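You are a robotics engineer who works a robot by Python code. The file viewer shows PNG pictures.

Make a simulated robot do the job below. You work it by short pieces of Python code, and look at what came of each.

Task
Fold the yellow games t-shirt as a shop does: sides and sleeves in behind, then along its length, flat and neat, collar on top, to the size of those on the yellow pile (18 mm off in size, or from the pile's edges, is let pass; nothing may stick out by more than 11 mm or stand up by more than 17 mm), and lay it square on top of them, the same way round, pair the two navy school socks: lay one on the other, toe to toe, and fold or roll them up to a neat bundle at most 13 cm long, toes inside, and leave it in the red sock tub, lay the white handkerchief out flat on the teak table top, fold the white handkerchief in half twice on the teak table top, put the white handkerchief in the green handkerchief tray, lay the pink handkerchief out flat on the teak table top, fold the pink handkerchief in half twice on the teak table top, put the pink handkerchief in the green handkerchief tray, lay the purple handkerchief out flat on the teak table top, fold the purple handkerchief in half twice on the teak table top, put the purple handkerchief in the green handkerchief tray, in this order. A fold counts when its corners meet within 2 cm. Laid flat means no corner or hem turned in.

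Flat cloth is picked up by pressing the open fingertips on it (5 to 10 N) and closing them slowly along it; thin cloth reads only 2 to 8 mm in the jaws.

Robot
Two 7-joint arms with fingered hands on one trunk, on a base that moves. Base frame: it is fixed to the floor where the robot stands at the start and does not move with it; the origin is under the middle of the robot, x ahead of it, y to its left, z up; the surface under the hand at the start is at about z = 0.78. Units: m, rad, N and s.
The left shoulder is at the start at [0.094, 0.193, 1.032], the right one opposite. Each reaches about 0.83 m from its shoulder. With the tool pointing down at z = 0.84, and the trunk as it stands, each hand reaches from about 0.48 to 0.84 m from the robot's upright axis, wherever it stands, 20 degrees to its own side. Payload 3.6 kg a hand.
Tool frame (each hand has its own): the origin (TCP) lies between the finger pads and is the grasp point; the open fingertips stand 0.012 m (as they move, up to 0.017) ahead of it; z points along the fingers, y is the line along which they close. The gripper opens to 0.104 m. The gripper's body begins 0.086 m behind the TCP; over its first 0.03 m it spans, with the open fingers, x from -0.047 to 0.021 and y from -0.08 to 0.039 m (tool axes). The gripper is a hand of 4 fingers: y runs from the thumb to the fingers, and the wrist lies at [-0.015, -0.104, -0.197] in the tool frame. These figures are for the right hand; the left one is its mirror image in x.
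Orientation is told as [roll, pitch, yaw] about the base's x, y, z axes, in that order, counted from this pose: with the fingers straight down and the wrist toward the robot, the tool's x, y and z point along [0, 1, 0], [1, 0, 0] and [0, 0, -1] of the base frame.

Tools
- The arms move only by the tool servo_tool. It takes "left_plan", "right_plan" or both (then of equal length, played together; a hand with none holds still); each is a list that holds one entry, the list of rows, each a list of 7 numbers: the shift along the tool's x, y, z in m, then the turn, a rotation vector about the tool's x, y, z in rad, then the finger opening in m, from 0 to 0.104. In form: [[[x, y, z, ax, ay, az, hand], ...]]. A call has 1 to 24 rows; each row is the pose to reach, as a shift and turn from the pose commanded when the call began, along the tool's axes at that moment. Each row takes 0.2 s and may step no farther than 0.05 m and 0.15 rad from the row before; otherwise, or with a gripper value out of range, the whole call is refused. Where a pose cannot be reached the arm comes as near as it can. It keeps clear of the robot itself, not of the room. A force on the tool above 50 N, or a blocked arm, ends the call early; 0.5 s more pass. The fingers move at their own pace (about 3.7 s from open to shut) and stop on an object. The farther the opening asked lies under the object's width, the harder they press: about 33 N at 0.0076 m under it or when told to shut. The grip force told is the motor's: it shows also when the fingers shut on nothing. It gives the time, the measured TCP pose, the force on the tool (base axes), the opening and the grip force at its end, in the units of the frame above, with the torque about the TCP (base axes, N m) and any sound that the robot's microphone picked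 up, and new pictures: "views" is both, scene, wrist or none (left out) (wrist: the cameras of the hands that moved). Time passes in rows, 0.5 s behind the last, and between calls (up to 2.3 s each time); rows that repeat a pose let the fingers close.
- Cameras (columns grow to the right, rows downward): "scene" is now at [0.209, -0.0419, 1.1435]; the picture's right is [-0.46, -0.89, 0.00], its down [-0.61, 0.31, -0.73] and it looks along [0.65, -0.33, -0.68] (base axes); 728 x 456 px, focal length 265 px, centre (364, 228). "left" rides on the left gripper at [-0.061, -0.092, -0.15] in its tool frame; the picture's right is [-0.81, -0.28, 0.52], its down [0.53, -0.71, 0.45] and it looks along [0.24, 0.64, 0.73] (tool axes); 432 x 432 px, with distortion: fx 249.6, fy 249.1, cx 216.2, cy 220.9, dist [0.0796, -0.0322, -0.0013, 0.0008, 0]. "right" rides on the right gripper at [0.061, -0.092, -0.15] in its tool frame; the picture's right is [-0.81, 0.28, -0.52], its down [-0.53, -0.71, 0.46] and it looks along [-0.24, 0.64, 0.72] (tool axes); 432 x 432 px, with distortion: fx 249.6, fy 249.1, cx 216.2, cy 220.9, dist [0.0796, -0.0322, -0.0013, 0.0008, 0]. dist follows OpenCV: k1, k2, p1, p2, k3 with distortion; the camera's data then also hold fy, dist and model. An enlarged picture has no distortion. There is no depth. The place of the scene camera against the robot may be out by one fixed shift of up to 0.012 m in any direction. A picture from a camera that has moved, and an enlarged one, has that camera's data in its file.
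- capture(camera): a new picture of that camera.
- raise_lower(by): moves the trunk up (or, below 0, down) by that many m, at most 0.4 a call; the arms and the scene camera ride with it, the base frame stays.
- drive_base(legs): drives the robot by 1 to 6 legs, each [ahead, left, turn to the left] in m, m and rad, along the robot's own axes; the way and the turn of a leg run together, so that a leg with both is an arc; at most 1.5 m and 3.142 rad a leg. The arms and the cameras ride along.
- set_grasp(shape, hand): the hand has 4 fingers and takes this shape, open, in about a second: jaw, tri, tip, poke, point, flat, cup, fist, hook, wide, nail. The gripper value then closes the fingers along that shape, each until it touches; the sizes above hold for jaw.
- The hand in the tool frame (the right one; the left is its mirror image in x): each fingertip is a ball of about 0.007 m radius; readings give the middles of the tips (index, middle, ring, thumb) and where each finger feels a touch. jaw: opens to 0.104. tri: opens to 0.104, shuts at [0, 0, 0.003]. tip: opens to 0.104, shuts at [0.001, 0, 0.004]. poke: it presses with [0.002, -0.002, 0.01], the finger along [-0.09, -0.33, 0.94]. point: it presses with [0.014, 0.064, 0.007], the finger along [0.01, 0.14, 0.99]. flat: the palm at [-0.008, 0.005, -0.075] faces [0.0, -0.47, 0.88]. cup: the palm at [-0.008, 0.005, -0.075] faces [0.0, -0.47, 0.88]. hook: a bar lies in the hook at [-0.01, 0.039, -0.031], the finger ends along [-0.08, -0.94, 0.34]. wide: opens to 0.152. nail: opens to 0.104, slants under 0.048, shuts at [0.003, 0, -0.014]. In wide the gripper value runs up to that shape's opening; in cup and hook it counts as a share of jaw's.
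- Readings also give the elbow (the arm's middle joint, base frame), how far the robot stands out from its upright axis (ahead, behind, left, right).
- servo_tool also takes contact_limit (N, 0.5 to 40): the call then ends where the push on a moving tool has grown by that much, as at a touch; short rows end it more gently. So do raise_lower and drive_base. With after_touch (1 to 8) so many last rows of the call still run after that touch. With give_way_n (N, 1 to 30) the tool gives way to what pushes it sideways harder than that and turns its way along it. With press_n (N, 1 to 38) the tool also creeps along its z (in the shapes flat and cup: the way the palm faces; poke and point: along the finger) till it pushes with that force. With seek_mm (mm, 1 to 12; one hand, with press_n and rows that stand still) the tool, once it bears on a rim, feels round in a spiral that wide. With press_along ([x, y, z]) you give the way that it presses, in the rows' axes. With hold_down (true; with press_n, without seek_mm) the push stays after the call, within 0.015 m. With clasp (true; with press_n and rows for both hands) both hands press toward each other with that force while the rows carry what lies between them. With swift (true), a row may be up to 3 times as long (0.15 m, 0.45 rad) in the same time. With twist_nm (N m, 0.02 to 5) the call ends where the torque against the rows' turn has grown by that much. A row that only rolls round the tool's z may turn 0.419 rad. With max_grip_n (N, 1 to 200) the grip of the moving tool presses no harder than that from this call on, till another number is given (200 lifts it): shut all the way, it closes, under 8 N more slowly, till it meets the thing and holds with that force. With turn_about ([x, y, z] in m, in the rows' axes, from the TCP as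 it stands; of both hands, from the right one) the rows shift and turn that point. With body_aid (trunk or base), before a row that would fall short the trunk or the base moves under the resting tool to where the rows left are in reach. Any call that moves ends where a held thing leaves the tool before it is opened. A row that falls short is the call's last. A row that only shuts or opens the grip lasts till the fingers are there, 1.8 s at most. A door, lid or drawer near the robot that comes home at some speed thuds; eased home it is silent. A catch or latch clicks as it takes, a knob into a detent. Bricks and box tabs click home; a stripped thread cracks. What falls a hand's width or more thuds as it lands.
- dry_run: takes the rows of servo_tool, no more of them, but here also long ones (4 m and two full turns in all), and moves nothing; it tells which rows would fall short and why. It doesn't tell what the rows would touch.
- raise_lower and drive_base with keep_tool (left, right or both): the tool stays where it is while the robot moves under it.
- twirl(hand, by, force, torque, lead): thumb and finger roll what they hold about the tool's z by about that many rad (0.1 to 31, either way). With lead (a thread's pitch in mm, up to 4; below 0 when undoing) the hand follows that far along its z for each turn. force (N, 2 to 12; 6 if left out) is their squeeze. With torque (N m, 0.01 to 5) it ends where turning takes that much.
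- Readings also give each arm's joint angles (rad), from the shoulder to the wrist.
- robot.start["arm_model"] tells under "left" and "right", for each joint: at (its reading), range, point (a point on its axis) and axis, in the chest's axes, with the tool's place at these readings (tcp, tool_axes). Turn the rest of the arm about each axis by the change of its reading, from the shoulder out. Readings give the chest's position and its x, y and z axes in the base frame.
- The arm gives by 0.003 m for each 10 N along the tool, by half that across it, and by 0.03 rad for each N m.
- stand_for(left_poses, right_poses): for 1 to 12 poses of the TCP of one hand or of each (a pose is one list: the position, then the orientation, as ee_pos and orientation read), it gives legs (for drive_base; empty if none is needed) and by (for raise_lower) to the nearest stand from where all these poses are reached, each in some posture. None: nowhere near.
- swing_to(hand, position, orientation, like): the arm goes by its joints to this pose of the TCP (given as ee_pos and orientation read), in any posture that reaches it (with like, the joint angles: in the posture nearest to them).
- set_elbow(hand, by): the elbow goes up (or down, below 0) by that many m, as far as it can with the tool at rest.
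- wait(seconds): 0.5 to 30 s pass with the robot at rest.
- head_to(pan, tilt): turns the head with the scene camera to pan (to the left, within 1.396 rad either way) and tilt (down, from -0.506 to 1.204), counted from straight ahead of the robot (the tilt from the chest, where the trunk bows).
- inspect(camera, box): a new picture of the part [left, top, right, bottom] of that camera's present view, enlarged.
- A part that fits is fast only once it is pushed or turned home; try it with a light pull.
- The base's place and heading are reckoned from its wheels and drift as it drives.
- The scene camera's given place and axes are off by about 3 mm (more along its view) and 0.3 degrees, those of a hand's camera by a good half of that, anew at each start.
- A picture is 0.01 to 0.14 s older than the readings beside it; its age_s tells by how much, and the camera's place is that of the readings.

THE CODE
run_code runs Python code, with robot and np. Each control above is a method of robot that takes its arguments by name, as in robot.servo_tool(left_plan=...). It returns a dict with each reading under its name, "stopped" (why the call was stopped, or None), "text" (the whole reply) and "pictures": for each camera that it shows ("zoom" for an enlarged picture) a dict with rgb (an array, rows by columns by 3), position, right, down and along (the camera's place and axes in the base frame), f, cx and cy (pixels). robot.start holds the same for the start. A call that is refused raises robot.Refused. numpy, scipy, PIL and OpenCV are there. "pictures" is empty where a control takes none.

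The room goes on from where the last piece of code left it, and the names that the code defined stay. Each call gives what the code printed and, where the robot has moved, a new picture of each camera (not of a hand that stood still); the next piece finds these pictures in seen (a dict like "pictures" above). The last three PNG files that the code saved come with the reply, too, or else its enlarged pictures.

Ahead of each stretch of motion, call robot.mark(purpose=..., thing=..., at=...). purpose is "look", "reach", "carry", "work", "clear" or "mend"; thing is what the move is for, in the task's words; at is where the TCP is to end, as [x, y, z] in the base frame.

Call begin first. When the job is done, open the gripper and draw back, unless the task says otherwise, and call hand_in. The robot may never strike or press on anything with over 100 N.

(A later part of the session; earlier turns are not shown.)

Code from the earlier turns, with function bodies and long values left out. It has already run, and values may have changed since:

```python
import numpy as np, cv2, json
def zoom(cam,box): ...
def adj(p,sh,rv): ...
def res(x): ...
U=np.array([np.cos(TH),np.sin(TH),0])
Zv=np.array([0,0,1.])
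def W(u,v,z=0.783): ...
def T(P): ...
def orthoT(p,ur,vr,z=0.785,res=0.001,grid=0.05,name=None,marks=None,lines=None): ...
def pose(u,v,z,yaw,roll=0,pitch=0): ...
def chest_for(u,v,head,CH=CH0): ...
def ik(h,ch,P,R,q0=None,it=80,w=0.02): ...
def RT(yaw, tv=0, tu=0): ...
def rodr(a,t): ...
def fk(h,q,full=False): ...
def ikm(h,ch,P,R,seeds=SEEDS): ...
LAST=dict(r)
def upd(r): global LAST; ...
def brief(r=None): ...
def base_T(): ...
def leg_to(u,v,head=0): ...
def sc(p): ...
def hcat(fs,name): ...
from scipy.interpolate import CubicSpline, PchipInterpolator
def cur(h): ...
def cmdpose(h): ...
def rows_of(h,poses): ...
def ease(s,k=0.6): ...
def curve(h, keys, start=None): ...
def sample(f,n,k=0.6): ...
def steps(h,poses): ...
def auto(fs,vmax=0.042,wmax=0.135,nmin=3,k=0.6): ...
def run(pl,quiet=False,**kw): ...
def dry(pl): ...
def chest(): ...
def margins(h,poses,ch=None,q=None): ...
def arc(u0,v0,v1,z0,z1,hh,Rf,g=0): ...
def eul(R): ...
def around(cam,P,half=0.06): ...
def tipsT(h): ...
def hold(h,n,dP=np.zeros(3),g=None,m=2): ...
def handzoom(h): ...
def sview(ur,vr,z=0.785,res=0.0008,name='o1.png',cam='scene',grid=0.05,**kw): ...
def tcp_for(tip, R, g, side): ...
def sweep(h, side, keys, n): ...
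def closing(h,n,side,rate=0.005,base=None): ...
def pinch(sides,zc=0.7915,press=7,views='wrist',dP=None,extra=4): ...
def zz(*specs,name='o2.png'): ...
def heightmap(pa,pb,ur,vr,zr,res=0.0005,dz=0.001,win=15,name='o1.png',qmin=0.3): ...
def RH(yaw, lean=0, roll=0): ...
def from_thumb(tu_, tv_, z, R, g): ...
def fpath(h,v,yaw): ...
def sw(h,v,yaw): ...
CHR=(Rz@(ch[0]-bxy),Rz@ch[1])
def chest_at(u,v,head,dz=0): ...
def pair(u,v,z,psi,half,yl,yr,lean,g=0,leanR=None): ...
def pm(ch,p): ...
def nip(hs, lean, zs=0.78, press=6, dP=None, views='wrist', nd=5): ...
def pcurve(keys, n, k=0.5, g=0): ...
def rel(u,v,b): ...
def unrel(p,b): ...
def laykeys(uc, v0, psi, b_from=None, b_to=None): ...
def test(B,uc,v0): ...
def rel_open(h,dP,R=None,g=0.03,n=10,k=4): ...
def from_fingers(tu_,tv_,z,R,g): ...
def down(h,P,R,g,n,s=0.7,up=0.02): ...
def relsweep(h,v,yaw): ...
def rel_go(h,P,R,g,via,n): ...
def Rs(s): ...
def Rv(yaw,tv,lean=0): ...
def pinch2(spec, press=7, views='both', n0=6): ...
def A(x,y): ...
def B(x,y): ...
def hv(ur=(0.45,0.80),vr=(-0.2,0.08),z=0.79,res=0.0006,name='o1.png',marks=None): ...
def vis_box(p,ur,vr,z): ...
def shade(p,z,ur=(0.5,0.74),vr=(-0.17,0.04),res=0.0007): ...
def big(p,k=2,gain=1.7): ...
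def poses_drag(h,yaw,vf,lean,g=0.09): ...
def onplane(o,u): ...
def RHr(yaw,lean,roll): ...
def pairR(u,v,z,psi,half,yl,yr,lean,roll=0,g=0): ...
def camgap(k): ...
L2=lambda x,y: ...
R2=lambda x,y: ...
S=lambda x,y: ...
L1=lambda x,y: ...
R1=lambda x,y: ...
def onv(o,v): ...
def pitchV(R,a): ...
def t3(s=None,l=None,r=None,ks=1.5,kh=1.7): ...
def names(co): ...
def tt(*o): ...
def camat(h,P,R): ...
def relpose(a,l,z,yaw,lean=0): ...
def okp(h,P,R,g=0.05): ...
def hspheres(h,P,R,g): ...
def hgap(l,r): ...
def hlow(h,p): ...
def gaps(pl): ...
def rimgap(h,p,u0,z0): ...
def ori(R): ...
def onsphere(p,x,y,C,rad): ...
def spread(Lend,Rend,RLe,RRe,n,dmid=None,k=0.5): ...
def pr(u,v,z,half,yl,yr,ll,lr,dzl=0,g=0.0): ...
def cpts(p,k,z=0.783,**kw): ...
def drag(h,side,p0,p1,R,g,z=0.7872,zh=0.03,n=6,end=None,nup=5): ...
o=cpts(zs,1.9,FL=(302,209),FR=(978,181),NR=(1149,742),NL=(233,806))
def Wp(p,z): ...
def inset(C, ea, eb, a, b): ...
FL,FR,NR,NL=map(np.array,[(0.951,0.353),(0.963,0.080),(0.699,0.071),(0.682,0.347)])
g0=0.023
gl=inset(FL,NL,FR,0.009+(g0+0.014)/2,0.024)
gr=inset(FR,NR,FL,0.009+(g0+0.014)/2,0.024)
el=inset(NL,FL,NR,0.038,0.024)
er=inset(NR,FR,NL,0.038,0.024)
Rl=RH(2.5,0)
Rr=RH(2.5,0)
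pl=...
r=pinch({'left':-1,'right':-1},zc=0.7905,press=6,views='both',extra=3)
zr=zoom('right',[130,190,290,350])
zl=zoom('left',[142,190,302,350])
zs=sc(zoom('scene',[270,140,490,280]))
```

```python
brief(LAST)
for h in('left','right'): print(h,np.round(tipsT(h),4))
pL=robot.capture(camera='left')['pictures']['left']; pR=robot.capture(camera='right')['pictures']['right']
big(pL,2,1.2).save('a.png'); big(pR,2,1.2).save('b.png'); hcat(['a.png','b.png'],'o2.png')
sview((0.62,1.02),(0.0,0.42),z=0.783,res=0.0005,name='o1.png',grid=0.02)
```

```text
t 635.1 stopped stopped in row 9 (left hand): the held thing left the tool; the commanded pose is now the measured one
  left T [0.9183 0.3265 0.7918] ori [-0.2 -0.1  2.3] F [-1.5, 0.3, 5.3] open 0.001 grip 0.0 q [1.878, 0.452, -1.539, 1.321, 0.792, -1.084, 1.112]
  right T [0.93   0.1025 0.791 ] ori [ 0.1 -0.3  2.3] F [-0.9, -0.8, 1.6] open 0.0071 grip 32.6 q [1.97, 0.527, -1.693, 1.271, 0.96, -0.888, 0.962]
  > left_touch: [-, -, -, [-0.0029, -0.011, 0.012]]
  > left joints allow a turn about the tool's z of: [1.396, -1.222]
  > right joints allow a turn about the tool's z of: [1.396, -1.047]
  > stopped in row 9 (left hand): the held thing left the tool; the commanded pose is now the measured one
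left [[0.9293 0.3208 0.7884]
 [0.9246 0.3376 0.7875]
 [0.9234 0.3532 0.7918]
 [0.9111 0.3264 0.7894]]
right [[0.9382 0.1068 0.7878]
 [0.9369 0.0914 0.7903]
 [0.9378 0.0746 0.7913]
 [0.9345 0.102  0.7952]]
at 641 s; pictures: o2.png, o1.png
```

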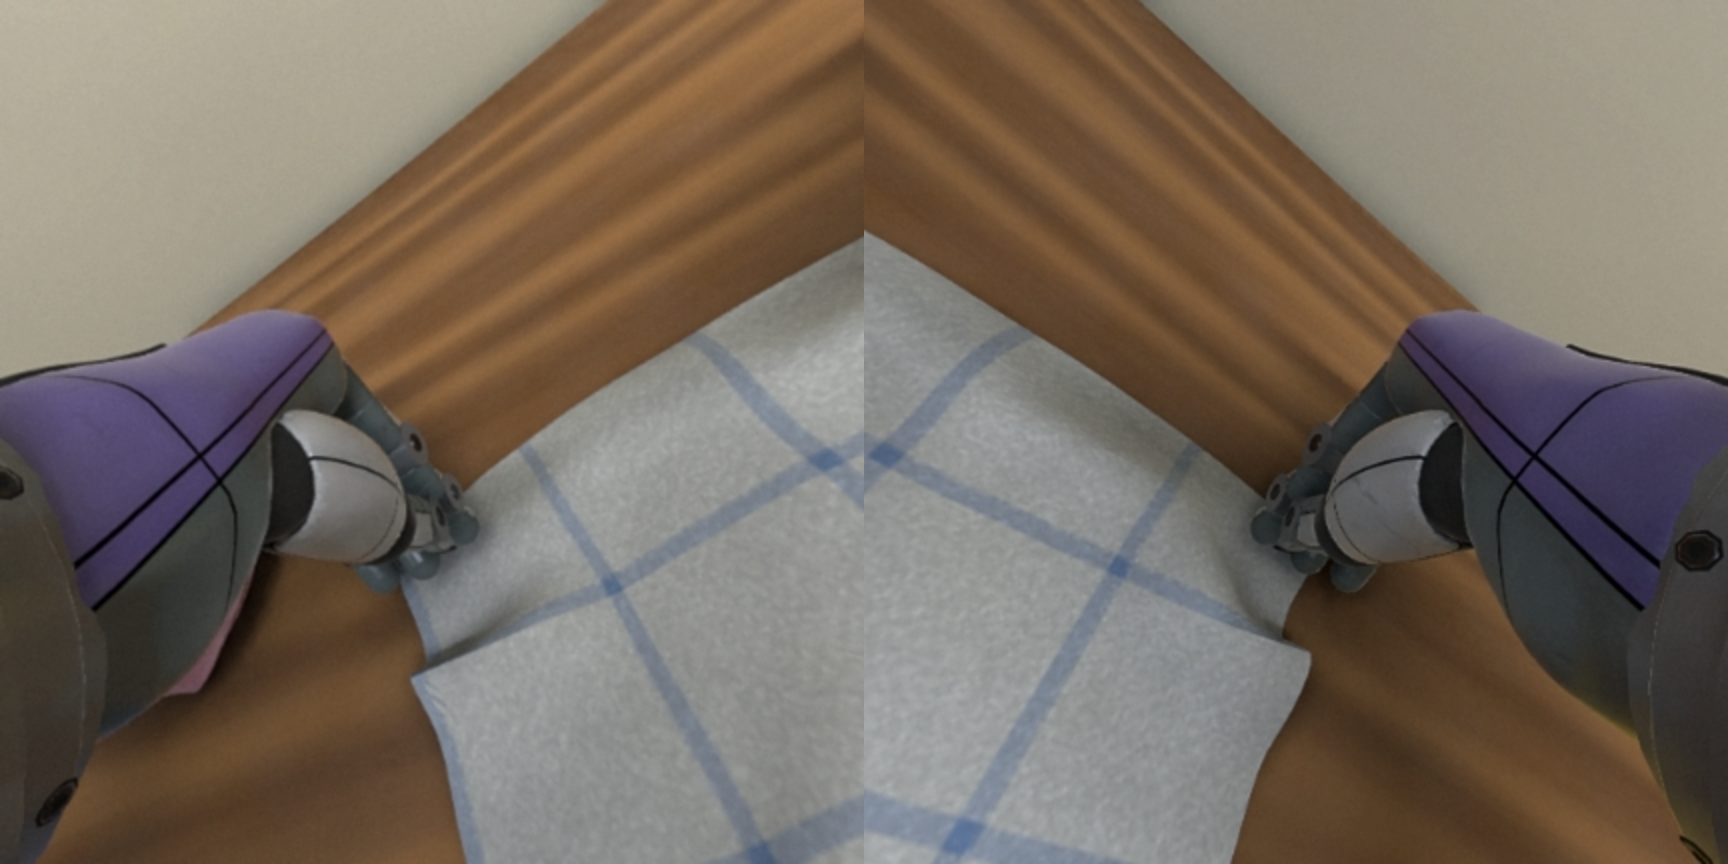

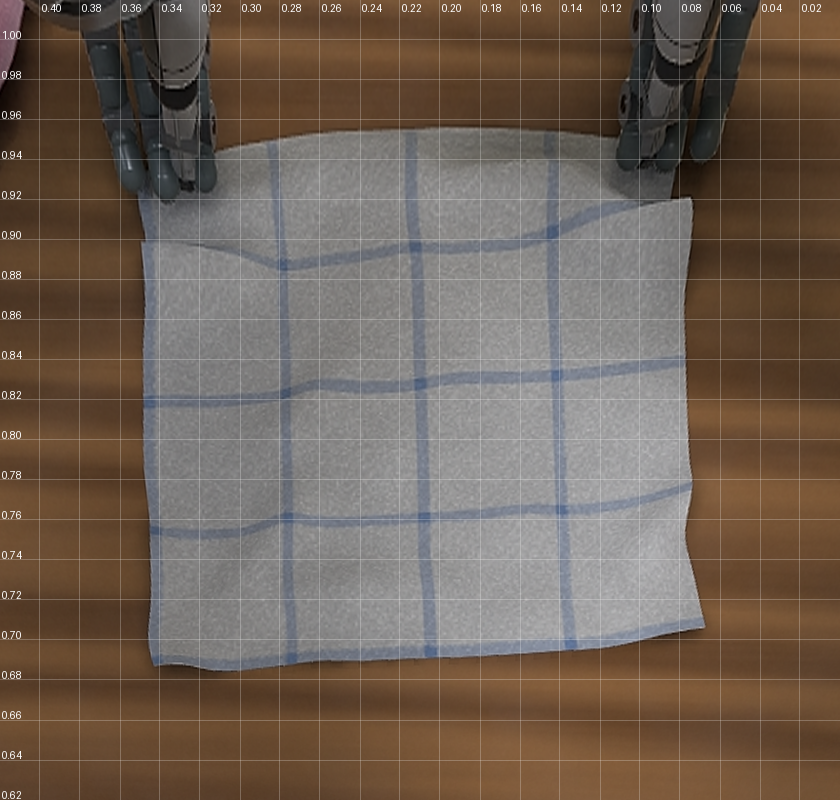

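```python
robot.mark(purpose='mend',thing='white handkerchief',at=[float(x) for x in W(0.919,0.3265,0.791)])
pl={}
for h in('left','right'):
    P,R=cur(h); P=P.copy(); P[2]=0.7912
    rows=[]
    for i in range(10):
        g=min(0.038,0.0126+0.005*i) 
        ln=[-2,-3,-3,-3,-3,-2,0,2,2.5,2.5][i]
        rows.append((P+U*0.001*min(1,i/5),RH(2.5,ln),g))
    pl[h]=rows
r=run(pl,press_n=5,views='both')
print(r['text'])
for h in('left','right'): print(h,np.round(tipsT(h),4))
pL=r['pictures']['left']; pR=r['pictures']['right']
big(pL,2,1.2).save('a.png'); big(pR,2,1.2).save('b.png'); hcat(['a.png','b.png'],'o2.png')
sview((0.62,1.02),(0.0,0.42),z=0.783,res=0.0005,name='o1.png',grid=0.02)
```

```text
t 644.1 stopped None
  left T [0.9201 0.3269 0.7916] ori [-0.1 -2.6  2.6] F [1.1, -0.7, 4.1] open 0.0341 grip 0.1 q [1.866, 0.464, -1.539, 1.353, 0.726, -1.077, 1.159]
  right T [0.9321 0.1027 0.793 ] ori [ 0.2 -2.4  2.4] F [0.7, -0.9, 6.7] open 0.0362 grip 0.1 q [1.962, 0.543, -1.686, 1.302, 0.899, -0.874, 1.005]
  > left_touch: [-, -, -, [-0.0039, -0.0226, 0.0107]]
  > left joints allow a turn about the tool's z of: [1.396, -1.222]
  > right joints allow a turn about the tool's z of: [1.396, -1.222]
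  err left [0.0008 0.0004 0.0004] 0.003
  err right [0.0011 0.0002 0.0018] 0.004
time_s: 644.1
left_ee_pos: [0.9741, 0.0674, 0.7916]
left_orientation: [-0.002, -0.045, -0.227]
left_contact_force: [1.1, -0.7, 4.1]
left_ft_torque: [0.06, 0.05, 0.02]
left_opening: 0.0341
left_gripper_force: 0.1
left_shape: jaw
left_fingertips: [[-0.0063, 0.0252, 0.0039], [0.0114, 0.0259, 0.0035], [0.0281, 0.0263, -0.0008], [0.0003, -0.0196, 0.0023]]
left_touch: [-, -, -, [-0.0039, -0.0226, 0.0107]]
left_joint angles: [1.866, 0.464, -1.539, 1.353, 0.726, -1.077, 1.159]
left_elbow: [0.733, 0.36, 1.03]
right_ee_pos: [0.9254, -0.1518, 0.793]
right_orientation: [0.003, -0.042, -0.23]
right_contact_force: [0.7, -0.9, 6.7]
right_ft_torque: [0.13, 0.03, 0.03]
right_opening: 0.0362
right_gripper_force: 0.1
right_shape: jaw
right_fingertips: [[0.0058, 0.0252, 0.0041], [-0.0111, 0.0257, 0.0045], [-0.0284, 0.0262, -0.0004], [0.0001, -0.0256, 0.0026]]
right_joint angles: [1.962, 0.543, -1.686, 1.302, 0.899, -0.874, 1.005]
right_elbow: [0.553, -0.249, 1.055]
left joints allow a turn about the tool's z of: [1.396, -1.222]
right joints allow a turn about the tool's z of: [1.396, -1.222]
trunk travel left (down, up): [-0.338, 0.198]
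robot x, y, heading: [0.3004, 0.1667, -0.281]
stands out: [0.75, 0.28, 0.37, 0.4]
chest position: [0.3607, 0.1482, 1.1171]
chest axes: [[0.8128, -0.234, -0.5335], [0.2766, 0.961, -0.0001], [0.5127, -0.1475, 0.8458]]
head pan, tilt: [0.0, 0.902]
left [[0.9457 0.3217 0.7889]
 [0.9456 0.3394 0.7892]
 [0.945  0.3561 0.7935]
 [0.9006 0.3263 0.7884]]
right [[0.9572 0.1095 0.79  ]
 [0.9584 0.0927 0.7895]
 [0.9595 0.0754 0.7944]
 [0.9067 0.1017 0.7893]]
at 645 s; pictures: scene, right, left, o2.png, o1.png
```

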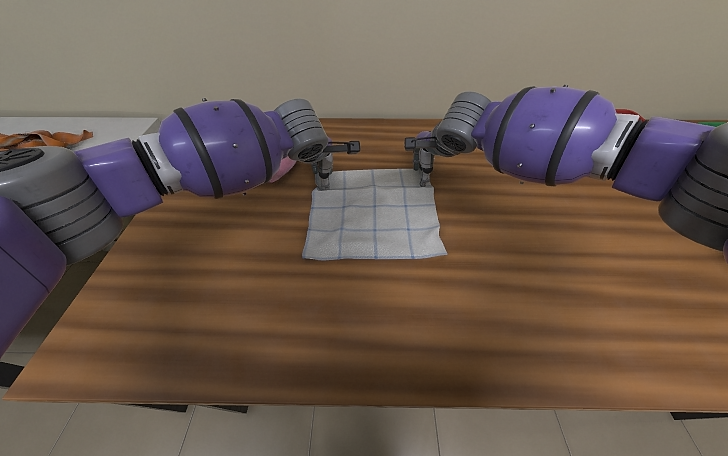

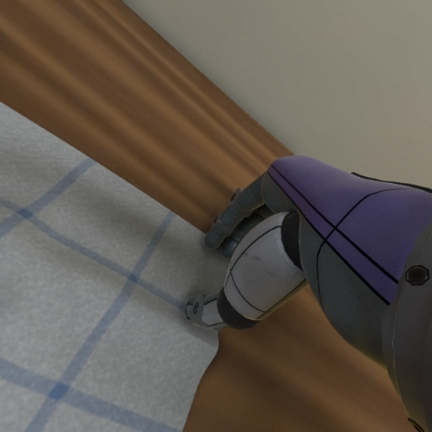

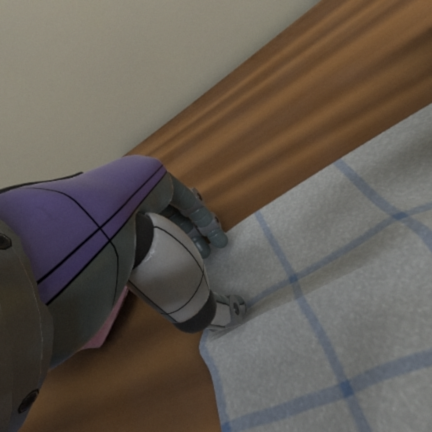

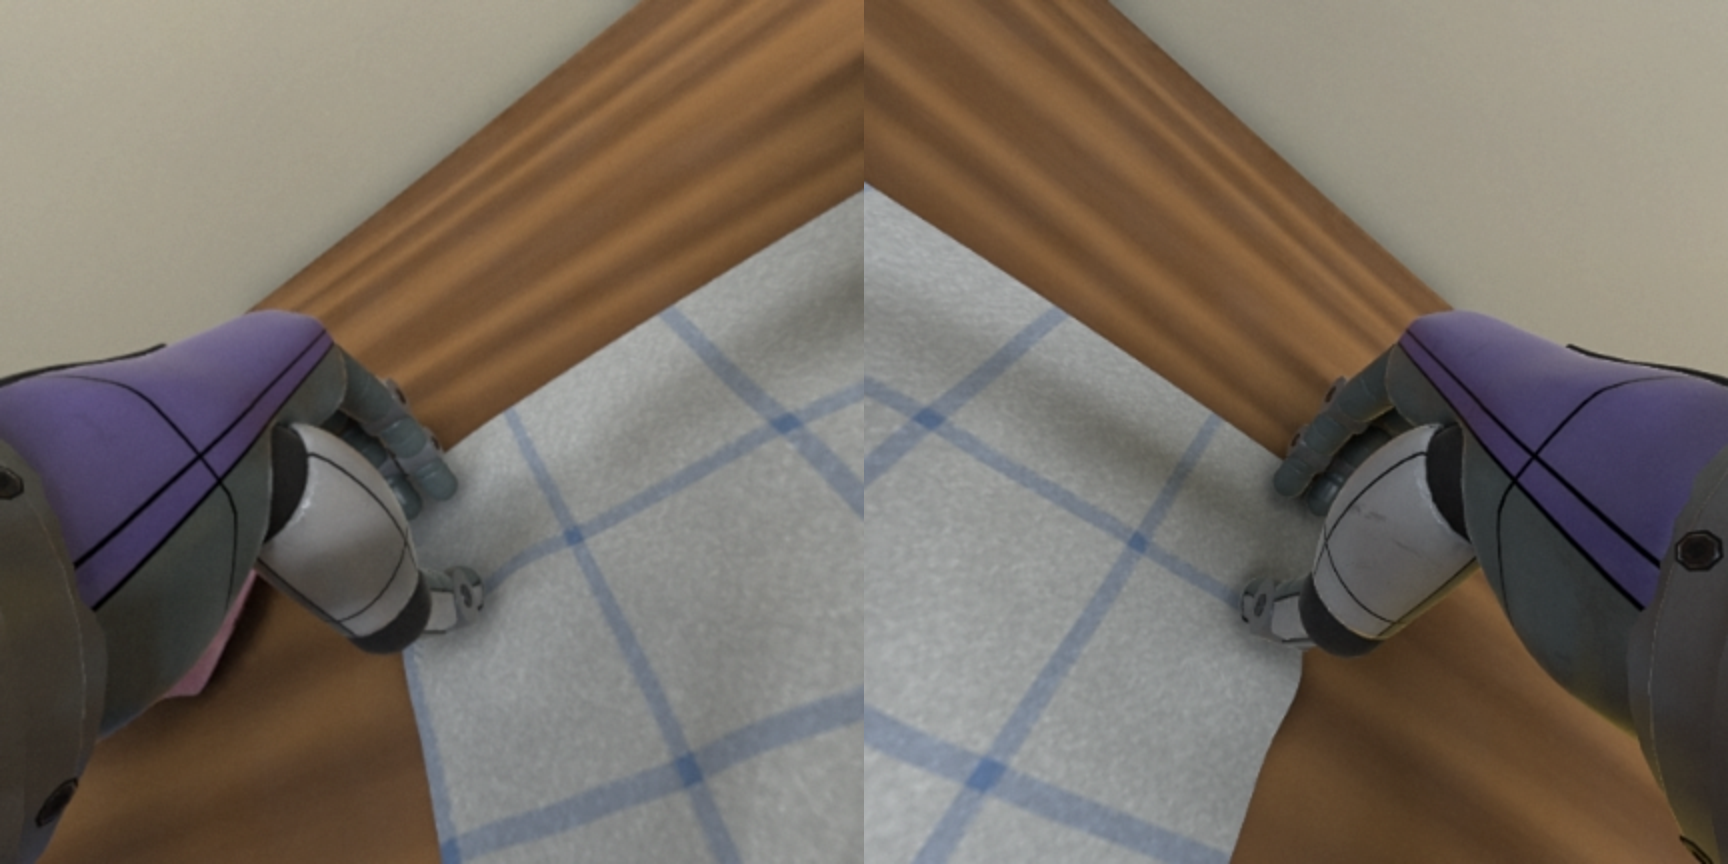

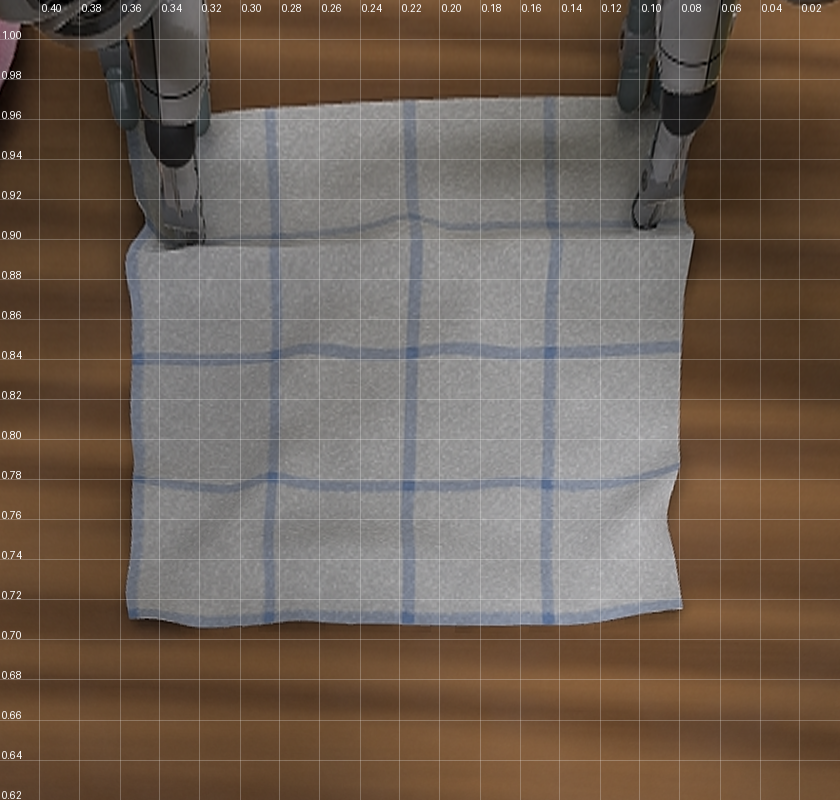

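```python
robot.mark(purpose='reach',thing='white handkerchief',at=[float(x) for x in W(0.92,0.3269,0.791)])
pl={}
for h in('left','right'):
    P,R=cmdpose(h)
    gs=[0.038,0.038,0.031,0.026,0.021,0.016,0,0,0,0]
    ls=[2.2,2.0,2.0,2.3,2.6,3.0,3.4,3.8,4,4]
    pl[h]=[(P,RH(2.5,l),g) for g,l in zip(gs,ls)]
r=run(pl,press_n=7,views='wrist')
for h in('left','right'): print(h,np.round(tipsT(h),4))
pL=r['pictures']['left']; pR=r['pictures']['right']
big(pL,2,1.2).save('a.png'); big(pR,2,1.2).save('b.png'); hcat(['a.png','b.png'],'o2.png')
sview((0.62,1.02),(0.0,0.42),z=0.783,res=0.0005,name='o1.png',grid=0.02)
```

```text
t 647.9 stopped None
  left T [0.92   0.3258 0.7925] ori [ 0.2 -4.2  2.5] F [-0.1, -1.2, 9.2] open 0.0 grip 8.8 q [1.857, 0.468, -1.541, 1.372, 0.682, -1.079, 1.183]
  right T [0.9308 0.1037 0.7938] ori [-0.1 -4.   2.5] F [-2.6, 0.8, 9.6] open 0.0 grip 1.8 q [1.955, 0.552, -1.686, 1.33, 0.848, -0.871, 1.044]
  > left_touch: [-, -, -, [-0.0036, -0.0021, 0.0079]]
  > left joints allow a turn about the tool's z of: [1.396, -1.396]
  > right joints allow a turn about the tool's z of: [1.396, -0.524]
  err left [ 0.     -0.0011  0.0021] 0.005
  err right [-0.0012  0.001   0.0028] 0.002
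left [[0.9275 0.3205 0.7884]
 [0.9219 0.3365 0.7883]
 [0.9189 0.3531 0.7912]
 [0.9173 0.3254 0.7881]]
right [[0.9347 0.1102 0.7905]
 [0.9328 0.0928 0.7897]
 [0.9325 0.0763 0.7928]
 [0.9234 0.1016 0.7898]]
at 650 s; pictures: scene, right, left, o2.png, o1.png
```

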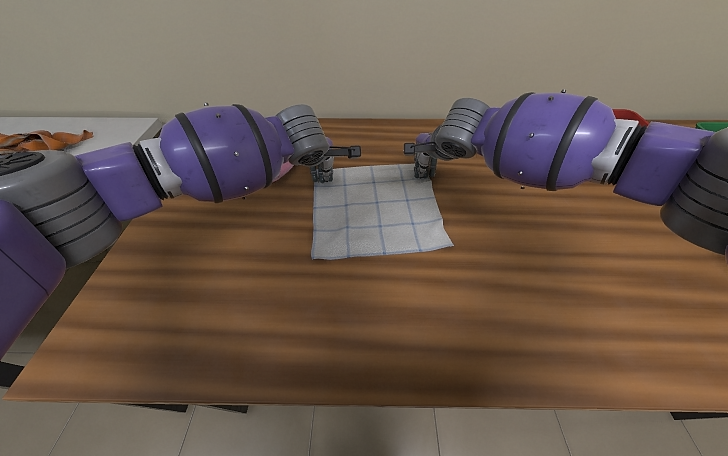

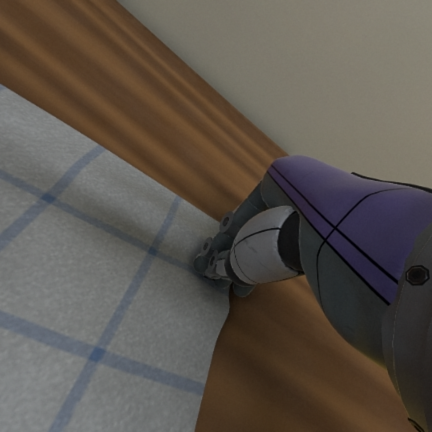

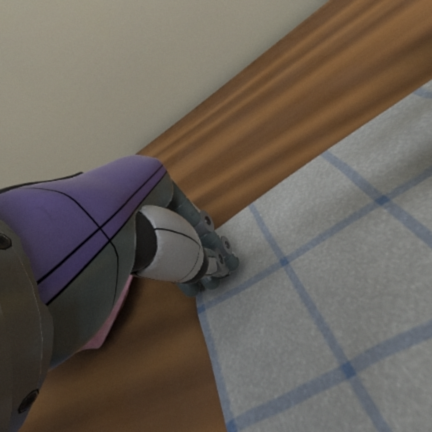

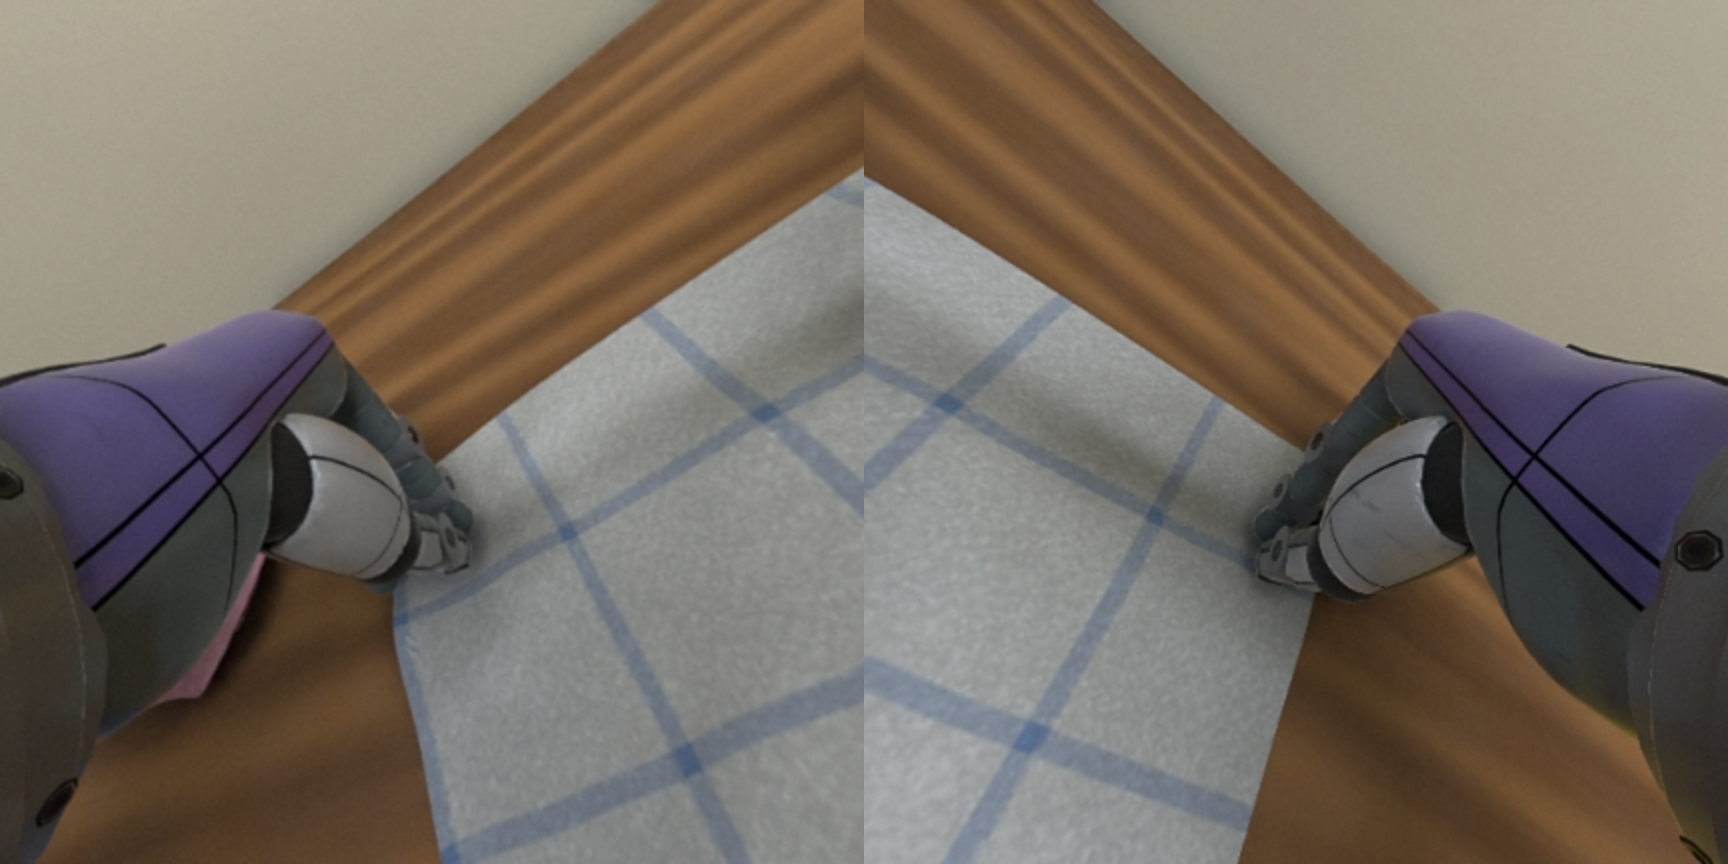

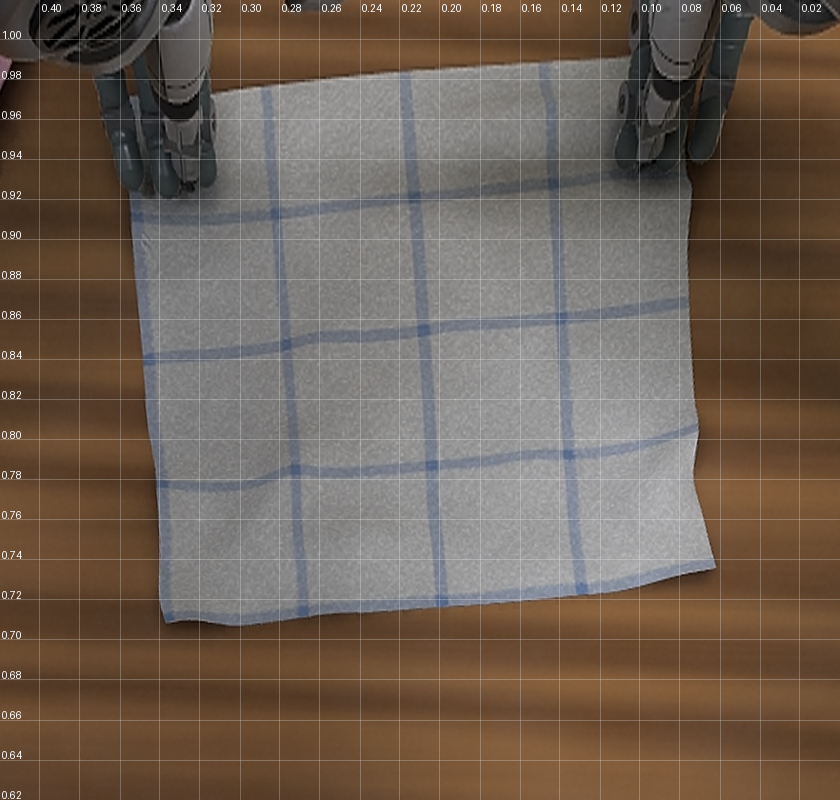

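```python
print(base_T(), T(chest()[0]))
```

```text
(np.float64(0.24450510096945172), np.float64(0.24134271399799542), np.float64(-0.5001140431761346)) [0.30644556 0.23963689 1.1171    ]
at 650 s; pictures: none, as the robot has not moved
```

```python
print(CHR[0])
def seqm(h,ch,poses,q=None):
    q=np.array(LAST[h+'_joint angles']) if q is None else q; o=[]
    for P,R in poses:
        q,e,m,Pj=ik(h,ch,P,R,q0=q,it=70); o.append(round(float(m),2) if e<0.003 else -round(float(e),3))
    return o
for dz in (0.08,0.0,0.16):
  dzz=1.1171-0.08+dz-CHR[0][2]
  for ub in (0.0,0.04,0.08):
    for yw in (0,12,25):
        ch=chest_at(ub,0,0,dzz); h='right'; v=-0.112
        R52=RH(yw,52)
        ps=[(W(0.73,v,0.80),RH(yw,0)),(W(0.6,v,0.79),RH(yw,10)),(W(0.47,v,0.785),RH(yw,30)),(W(0.455,v,0.775),R52),(W(0.5,v,0.85),pitchV(R52,-15)),(W(0.58,v,0.88),pitchV(R52,-40)),(W(0.69,v,0.80),pitchV(R52,-67)),(W(0.69,v,0.80),pitchV(R52,-80))]
        print(dz,ub,yw,seqm(h,ch,ps))
```

```text
[6.39302172e-02 1.06175820e-03 1.11530000e+00]
0.08 0.0 0 [0.74, 0.68, 0.19, 0.36, 0.13, 0.48, 0.63, -0.022]
0.08 0.0 12 [0.76, 0.69, 0.18, 0.35, 0.14, 0.49, 0.73, -0.021]
0.08 0.0 25 [0.75, 0.74, 0.23, 0.39, 0.21, 0.56, 0.69, -0.024]
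0.08 0.04 0 [0.87, 0.52, 0.09, 0.3, 0.02, 0.32, 0.64, 0.57]
0.08 0.04 12 [0.9, 0.53, 0.08, 0.28, 0.02, 0.33, 0.75, 0.63]
0.08 0.04 25 [0.91, 0.57, 0.12, 0.32, 0.09, 0.4, 0.95, 0.64]
0.08 0.08 0 [0.86, 0.37, -0.008, 0.25, -0.071, 0.17, 0.55, 0.55]
0.08 0.08 12 [0.98, 0.38, -0.018, 0.23, -0.081, 0.17, 0.72, 0.62]
0.08 0.08 25 [1.02, 0.42, 0.03, 0.26, -0.033, 0.24, 0.95, 0.75]
0.0 0.0 0 [0.77, 0.59, -0.01, 0.1, -0.017, 0.4, 0.59, -0.015]
0.0 0.0 12 [0.8, 0.6, -0.014, 0.1, -0.019, 0.47, 0.69, -0.012]
0.0 0.0 25 [0.79, 0.65, 0.05, 0.14, 0.07, 0.53, 0.81, -0.016]
0.0 0.04 0 [0.82, 0.43, -0.094, 0.03, -0.113, 0.28, 0.57, 0.48]
0.0 0.04 12 [0.9, 0.44, -0.11, -0.005, -0.127, 0.31, 0.67, 0.54]
0.0 0.04 25 [0.94, 0.48, -0.076, 0.05, -0.072, 0.36, 0.8, 0.6]
0.0 0.08 0 [0.76, 0.27, -0.175, -0.035, -0.221, 0.12, 0.54, 0.47]
0.0 0.08 12 [0.86, 0.28, -0.211, -0.051, -0.256, 0.15, 0.65, 0.54]
0.0 0.08 25 [0.94, 0.32, -0.182, -0.03, -0.193, 0.21, 0.76, 0.6]
0.16 0.0 0 [0.64, 0.84, 0.42, 0.66, 0.34, 0.57, 0.53, -0.042]
0.16 0.0 12 [0.66, 0.85, 0.42, 0.66, 0.34, 0.58, 0.58, -0.041]
0.16 0.0 25 [0.53, 0.9, 0.46, 0.6, 0.41, 0.66, 0.23, -0.05]
0.16 0.04 0 [0.8, 0.68, 0.34, 0.6, 0.24, 0.41, 0.68, 0.46]
0.16 0.04 12 [0.83, 0.69, 0.33, 0.59, 0.24, 0.42, 0.8, 0.46]
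0.16 0.04 25 [0.83, 0.73, 0.36, 0.62, 0.3, 0.5, 0.86, 0.16]
0.16 0.08 0 [0.91, 0.54, 0.27, 0.56, 0.16, 0.27, 0.65, 0.63]
0.16 0.08 12 [0.94, 0.54, 0.26, 0.55, 0.16, 0.28, 0.86, 0.73]
0.16 0.08 25 [0.96, 0.58, 0.29, 0.57, 0.21, 0.35, 1.01, 0.85]
at 650 s; pictures: none, as the robot has not moved
```

```python
robot.mark(purpose='reach',thing='white handkerchief',at=[float(x) for x in W(0.745,0.31,0.795)])
r=upd(robot.raise_lower(by=0.07)); brief(r)
r=upd(robot.drive_base(legs=[leg_to(0.055,0.208,0)])); brief(r); print(base_T(),T(chest()[0]),LAST['chest axes'])
hv((0.42,1.02),(0.0,0.42),z=0.782,res=0.0008)
```

```text
t 651.1 stopped None
  left T [0.9196 0.3272 0.8556] ori [ 0.1 -3.9  2.5] F [-0.3, 0.0, 0.1] open 0.0 grip 2.7 q [1.375, 0.288, -0.82, 1.304, 0.319, -1.26, 0.738]
  right T [0.9319 0.1023 0.8574] ori [-0.1 -3.8  2.6] F [-0.9, -0.5, 0.0] open 0.0 grip 3.1 q [1.442, 0.408, -0.892, 1.251, 0.525, -1.119, 0.602]
t 653.2 stopped None
  left T [0.7367 0.2983 0.8566] ori [ 0.1 -3.8  3. ] F [0.2, -0.2, 0.3] open 0.0 grip 3.2 q [1.381, 0.288, -0.822, 1.3, 0.323, -1.26, 0.737]
  right T [0.7501 0.0734 0.858 ] ori [-0.2 -3.9  3.1] F [-0.7, -0.5, -0.1] open 0.0 grip 2.6 q [1.442, 0.41, -0.895, 1.255, 0.525, -1.121, 0.604]
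(np.float64(0.06274530674292211), np.float64(0.20699875961400496), np.float64(-0.041747807071475594)) [0.11284956 0.20603737 1.1843    ] [[0.8536, -0.2384, -0.4632], [0.2689, 0.9632, -0.0001], [0.4462, -0.1245, 0.8862]]
at 653 s; pictures: scene, right, left, o1.png
```

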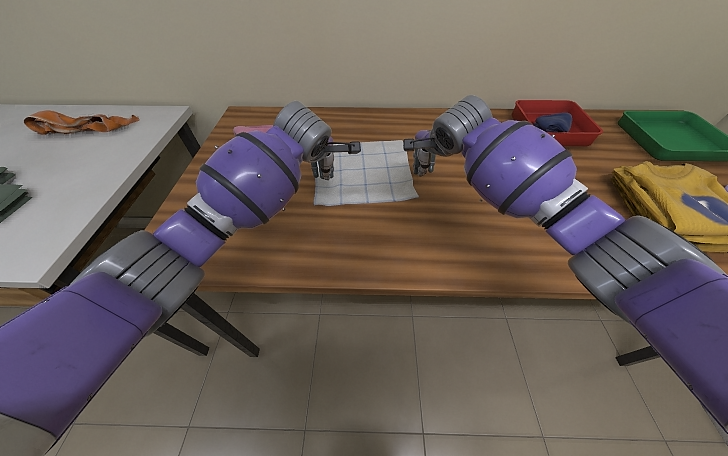

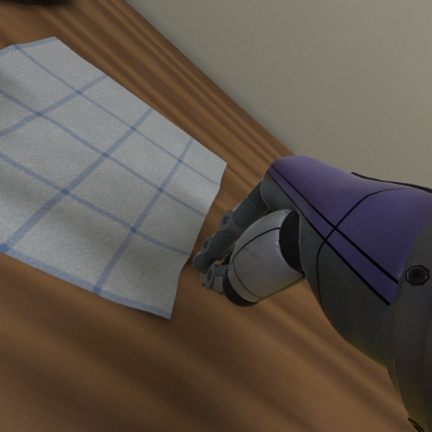

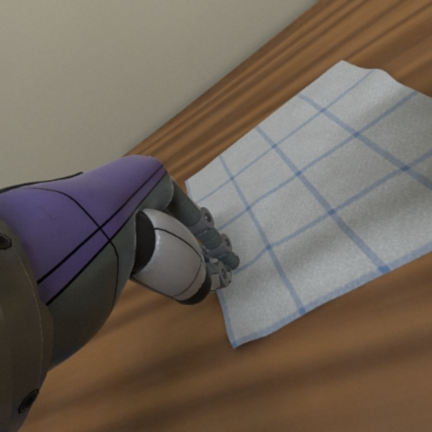

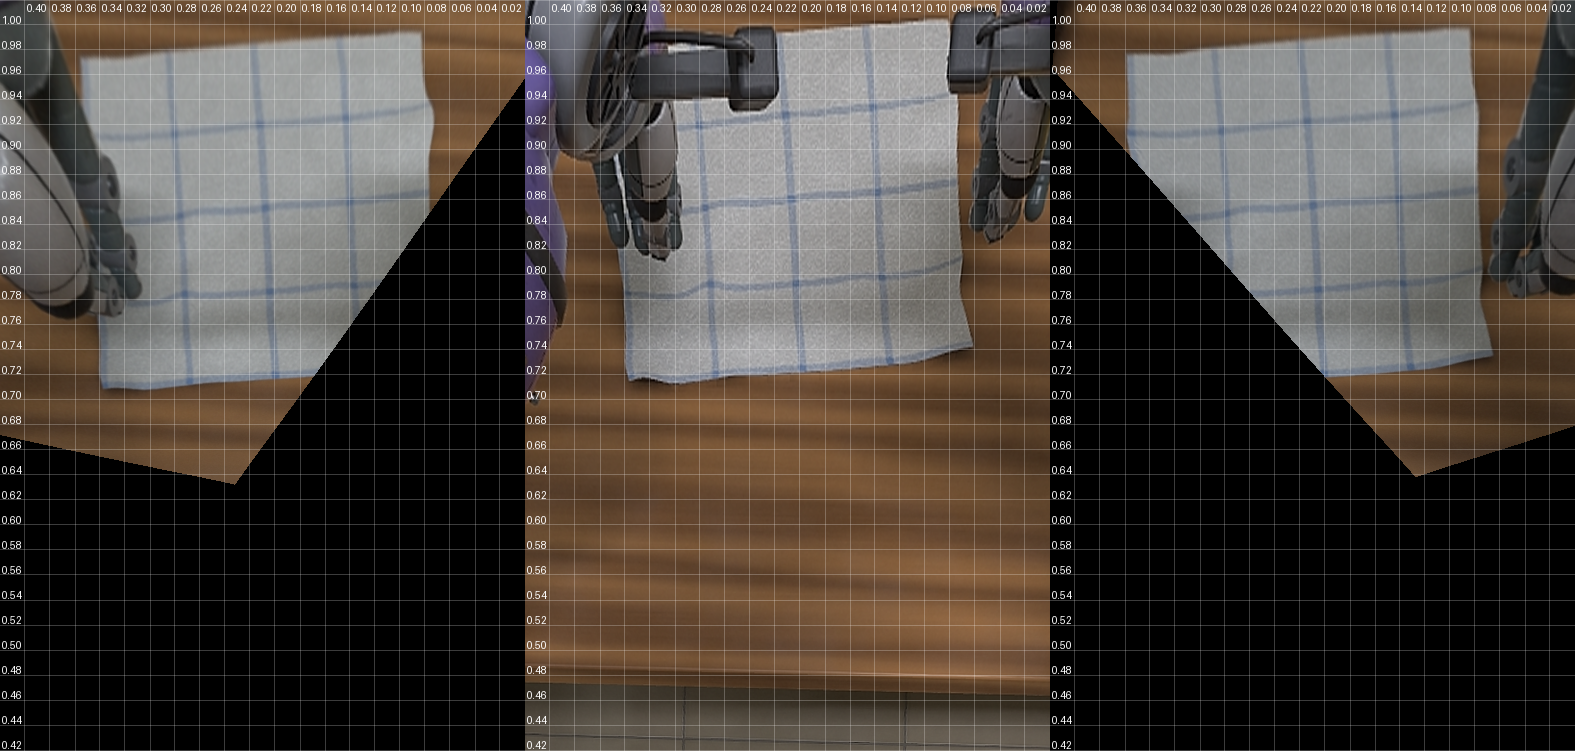

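```python
sview((0.43,0.53),(0.02,0.40),z=0.780,res=0.0003,name='o1.png',grid=0.02)
pL=robot.capture(camera='left')['pictures']['left']; pR=robot.capture(camera='right')['pictures']['right']
cpts(pL,1,0.782,NL=(233,348),FL=(186,181),FR=(342,60)); cpts(pR,1,0.782,NR=(170,319),FR=(226,163),FL=(54,38))
print(T(sc(robot.capture(camera='scene')['pictures']['scene'])['position']))
```

```text
{'NL': [0.7096, 0.3378], 'FL': [0.9711, 0.3526], 'FR': [0.9924, 0.0837]}
{'NR': [0.7359, 0.0654], 'FR': [0.996, 0.0857], 'FL': [0.9729, 0.3564]}
[0.24365022 0.20833526 1.28276217]
at 653 s; pictures: o1.png
```

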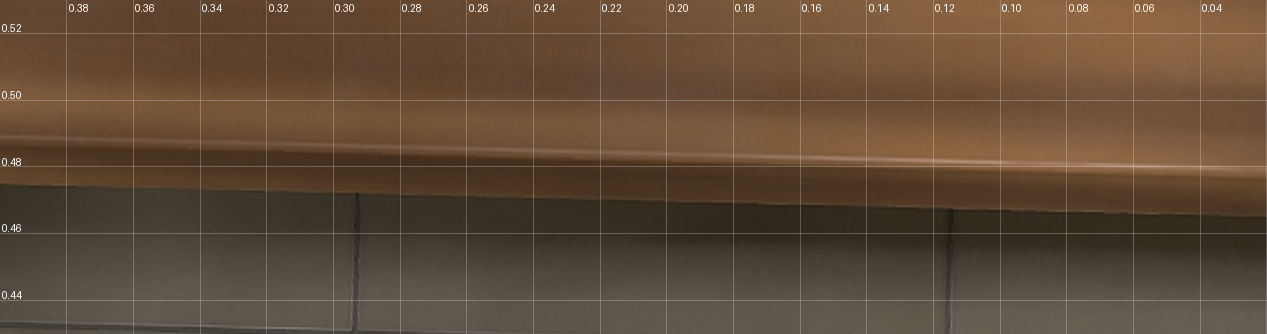

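```python
def fpose(p,z,yaw,lean,g,roll=0):
    R=RH(yaw,lean,roll); return (tcp_for(W(p[0],p[1],z),R,g,+1),R,g)
def slide_rows(p0,y0,p1,y1,g=0.05,z=0.7878,l0=-4,l1=52,n1=9,n2=8,sp=0.05,mid=None):
    # fingers from p0 to p1 (at the edge); the lean rises only over the last sp of the way
    p0,p1=np.array(p0),np.array(p1); out=[]; N=n1+n2
    pts=[p0]+([np.array(m) for m in mid] if mid else [])+[p1]
    from scipy.interpolate import CubicSpline
    d=np.r_[0,np.cumsum([np.linalg.norm(b-a) for a,b in zip(pts,pts[1:])])]; cs=CubicSpline(d,np.array(pts),bc_type='not-a-knot' if len(pts)>2 else 'natural'); L=d[-1]
    S=PchipInterpolator([-1,0,n1,N,N+1],[0,0,L-sp,L,L])
    for i in range(1,N+1):
        s=float(S(i)); k=np.clip((i-n1)/n2,0,1); ky=ease(min(1,s/(L-sp*0.6)),0.3)
        out.append(fpose(cs(s),z,y0+(y1-y0)*ky,l0+(l1-l0)*ease(k,0.2),g))
    return out
def vert(h): return [float(x) for x in cmdpose(h)[1].T@(-Zv)]
NL,NR,FL,FR=[np.array(x) for x in[(0.7096,0.3378),(0.7359,0.0654),(0.972,0.3545),(0.994,0.0847)]]
pl0=inset(NL,FL,NR,0.023,0.027); pr0=inset(NR,FR,NL,0.023,0.027); sep=np.linalg.norm(pl0-pr0); print(pl0,pr0,sep)
edge=lambda v:0.480+0.025*(v-0.21)
pl1=np.array([edge(0.207+sep/2)+0.006,0.207+sep/2]); pr1=np.array([edge(0.207-sep/2)+0.006,0.207-sep/2])
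fA={}; B_={}
for h,p0,p1 in(('left',pl0,pl1),('right',pr0,pr1)):
    a=fpose(p0,0.7878,5,-4,0.05)
    fA[h]=sample(curve(h,[(0.7,a[0]+Zv*0.022,a[1],0.045),(1,*a)]),9,0.5)
    B_[h]=slide_rows(p0,5,p1,-1.4)
    print(h,margins(h,fA[h][::3]+B_[h]),[rimgap(h,p,edge(p1[1]),0.78) for p in B_[h][-9:]])
    print([np.round(T(p[0]+p[1]@[0,-0.032,0.003]),3).tolist() for p in B_[h][-10:]])
dry({h:fA[h][-1:]+B_[h] for h in fA}); print(gaps(B_))
```

```text
[0.73514832 0.31238581] [0.7562412  0.09399012] 0.21941191525114848
left [0.71, 0.71, 0.74, 0.77, 0.74, 0.71, 0.68, 0.65, 0.62, 0.52, 0.44, 0.39, 0.32, 0.27, 0.25, 0.27, 0.33, 0.41, 0.5, 0.6] [0.007, 0.01, 0.018, 0.022, 0.015, 0.009, 0.005, 0.002, 0.002]
[[0.489, 0.316, 0.793], [0.475, 0.317, 0.793], [0.465, 0.317, 0.786], [0.457, 0.318, 0.778], [0.45, 0.318, 0.77], [0.445, 0.318, 0.762], [0.443, 0.318, 0.755], [0.443, 0.318, 0.748], [0.445, 0.318, 0.742], [0.449, 0.318, 0.738]]
right [0.82, 0.8, 0.77, 0.78, 0.83, 0.83, 0.77, 0.71, 0.62, 0.51, 0.42, 0.37, 0.3, 0.26, 0.25, 0.27, 0.33, 0.41, 0.5, 0.6] [0.007, 0.011, 0.018, 0.021, 0.014, 0.008, 0.004, 0.002, 0.001]
[[0.485, 0.097, 0.793], [0.469, 0.098, 0.793], [0.46, 0.098, 0.786], [0.451, 0.098, 0.778], [0.444, 0.099, 0.77], [0.44, 0.099, 0.762], [0.437, 0.099, 0.755], [0.437, 0.098, 0.748], [0.439, 0.098, 0.742], [0.443, 0.098, 0.738]]
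every row is in reach
left fingertips at the last pose, as now bent (base frame): [[0.539, 0.171, 0.766], [0.542, 0.191, 0.764], [0.546, 0.206, 0.767], [0.534, 0.182, 0.762]]
right fingertips at the last pose, as now bent (base frame): [[0.477, -0.023, 0.765], [0.471, -0.042, 0.765], [0.463, -0.057, 0.767], [0.467, -0.031, 0.761]]
[0.053, 0.053, 0.053, 0.053, 0.053, 0.053, 0.053, 0.053, 0.053, 0.053, 0.053, 0.053, 0.053, 0.053, 0.053, 0.053, 0.053]
at 653 s; pictures: scene
```

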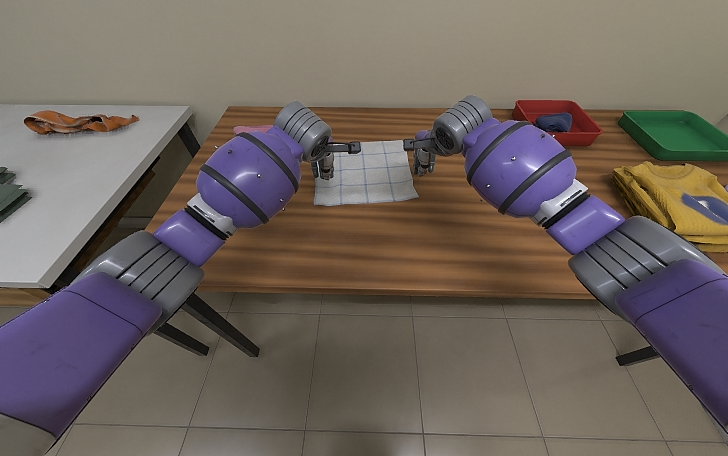

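```python
robot.mark(purpose='reach',thing='white handkerchief',at=[float(x) for x in fA['left'][-1][0]])
r=run(fA,contact_limit=None) if False else run(fA,quiet=True)
for h in('left','right'): print(h,LAST[h+'_contact_force'],np.round(tipsT(h),4)[[0,1,3]].tolist())
robot.mark(purpose='work',thing='white handkerchief',at=[float(x) for x in B_['left'][-1][0]])
if not r['stopped']:
    r=run(B_,press_n=3,press_along=vert('right'),views='wrist')
    for h in('left','right'): print(h,np.round(tipsT(h),4).tolist())
    big(r['pictures']['left'],2,1.2).save('a.png'); big(r['pictures']['right'],2,1.2).save('b.png'); hcat(['a.png','b.png'],'o2.png')
    sview((0.40,0.80),(0.0,0.42),z=0.782,res=0.0005,name='o1.png',grid=0.02)
```

```text
left [-0.4, 0.2, 2.3] [[0.7352, 0.3071, 0.7887], [0.7337, 0.3234, 0.7886], [0.6701, 0.3078, 0.7931]]
right [-1.0, -0.4, 1.5] [[0.7547, 0.0999, 0.7887], [0.7564, 0.0827, 0.7884], [0.6915, 0.0884, 0.7939]]
t 659.5 stopped None
  left T [0.4669 0.317  0.7645] ori [ -0.4 -51.9  -1.3] F [0.3, 0.2, 2.6] open 0.0505 grip 0.1 q [0.298, 0.627, -0.939, 1.913, -1.527, -0.997, 1.892]
  right T [0.4622 0.0973 0.7639] ori [  0.5 -51.8  -1.7] F [-0.9, -0.6, 2.4] open 0.0509 grip 0.0 q [0.44, 0.66, -1.147, 1.908, -1.438, -1.199, 1.876]
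  > left joints allow a turn about the tool's z of: [4.887, -1.571]
  > right joints allow a turn about the tool's z of: [1.92, -4.887]
  err left [ 0.0007 -0.0002 -0.0002] 0.006
  err right [ 0.0014 -0.0006 -0.0008] 0.007
left [[0.4886, 0.3106, 0.7877], [0.4903, 0.327, 0.7876], [0.4877, 0.3448, 0.7902], [0.449, 0.317, 0.7369]]
right [[0.4855, 0.1031, 0.7877], [0.4857, 0.0856, 0.7874], [0.4817, 0.0704, 0.7897], [0.444, 0.0977, 0.7365]]
at 659 s; pictures: scene, right, left, o2.png, o1.png
```

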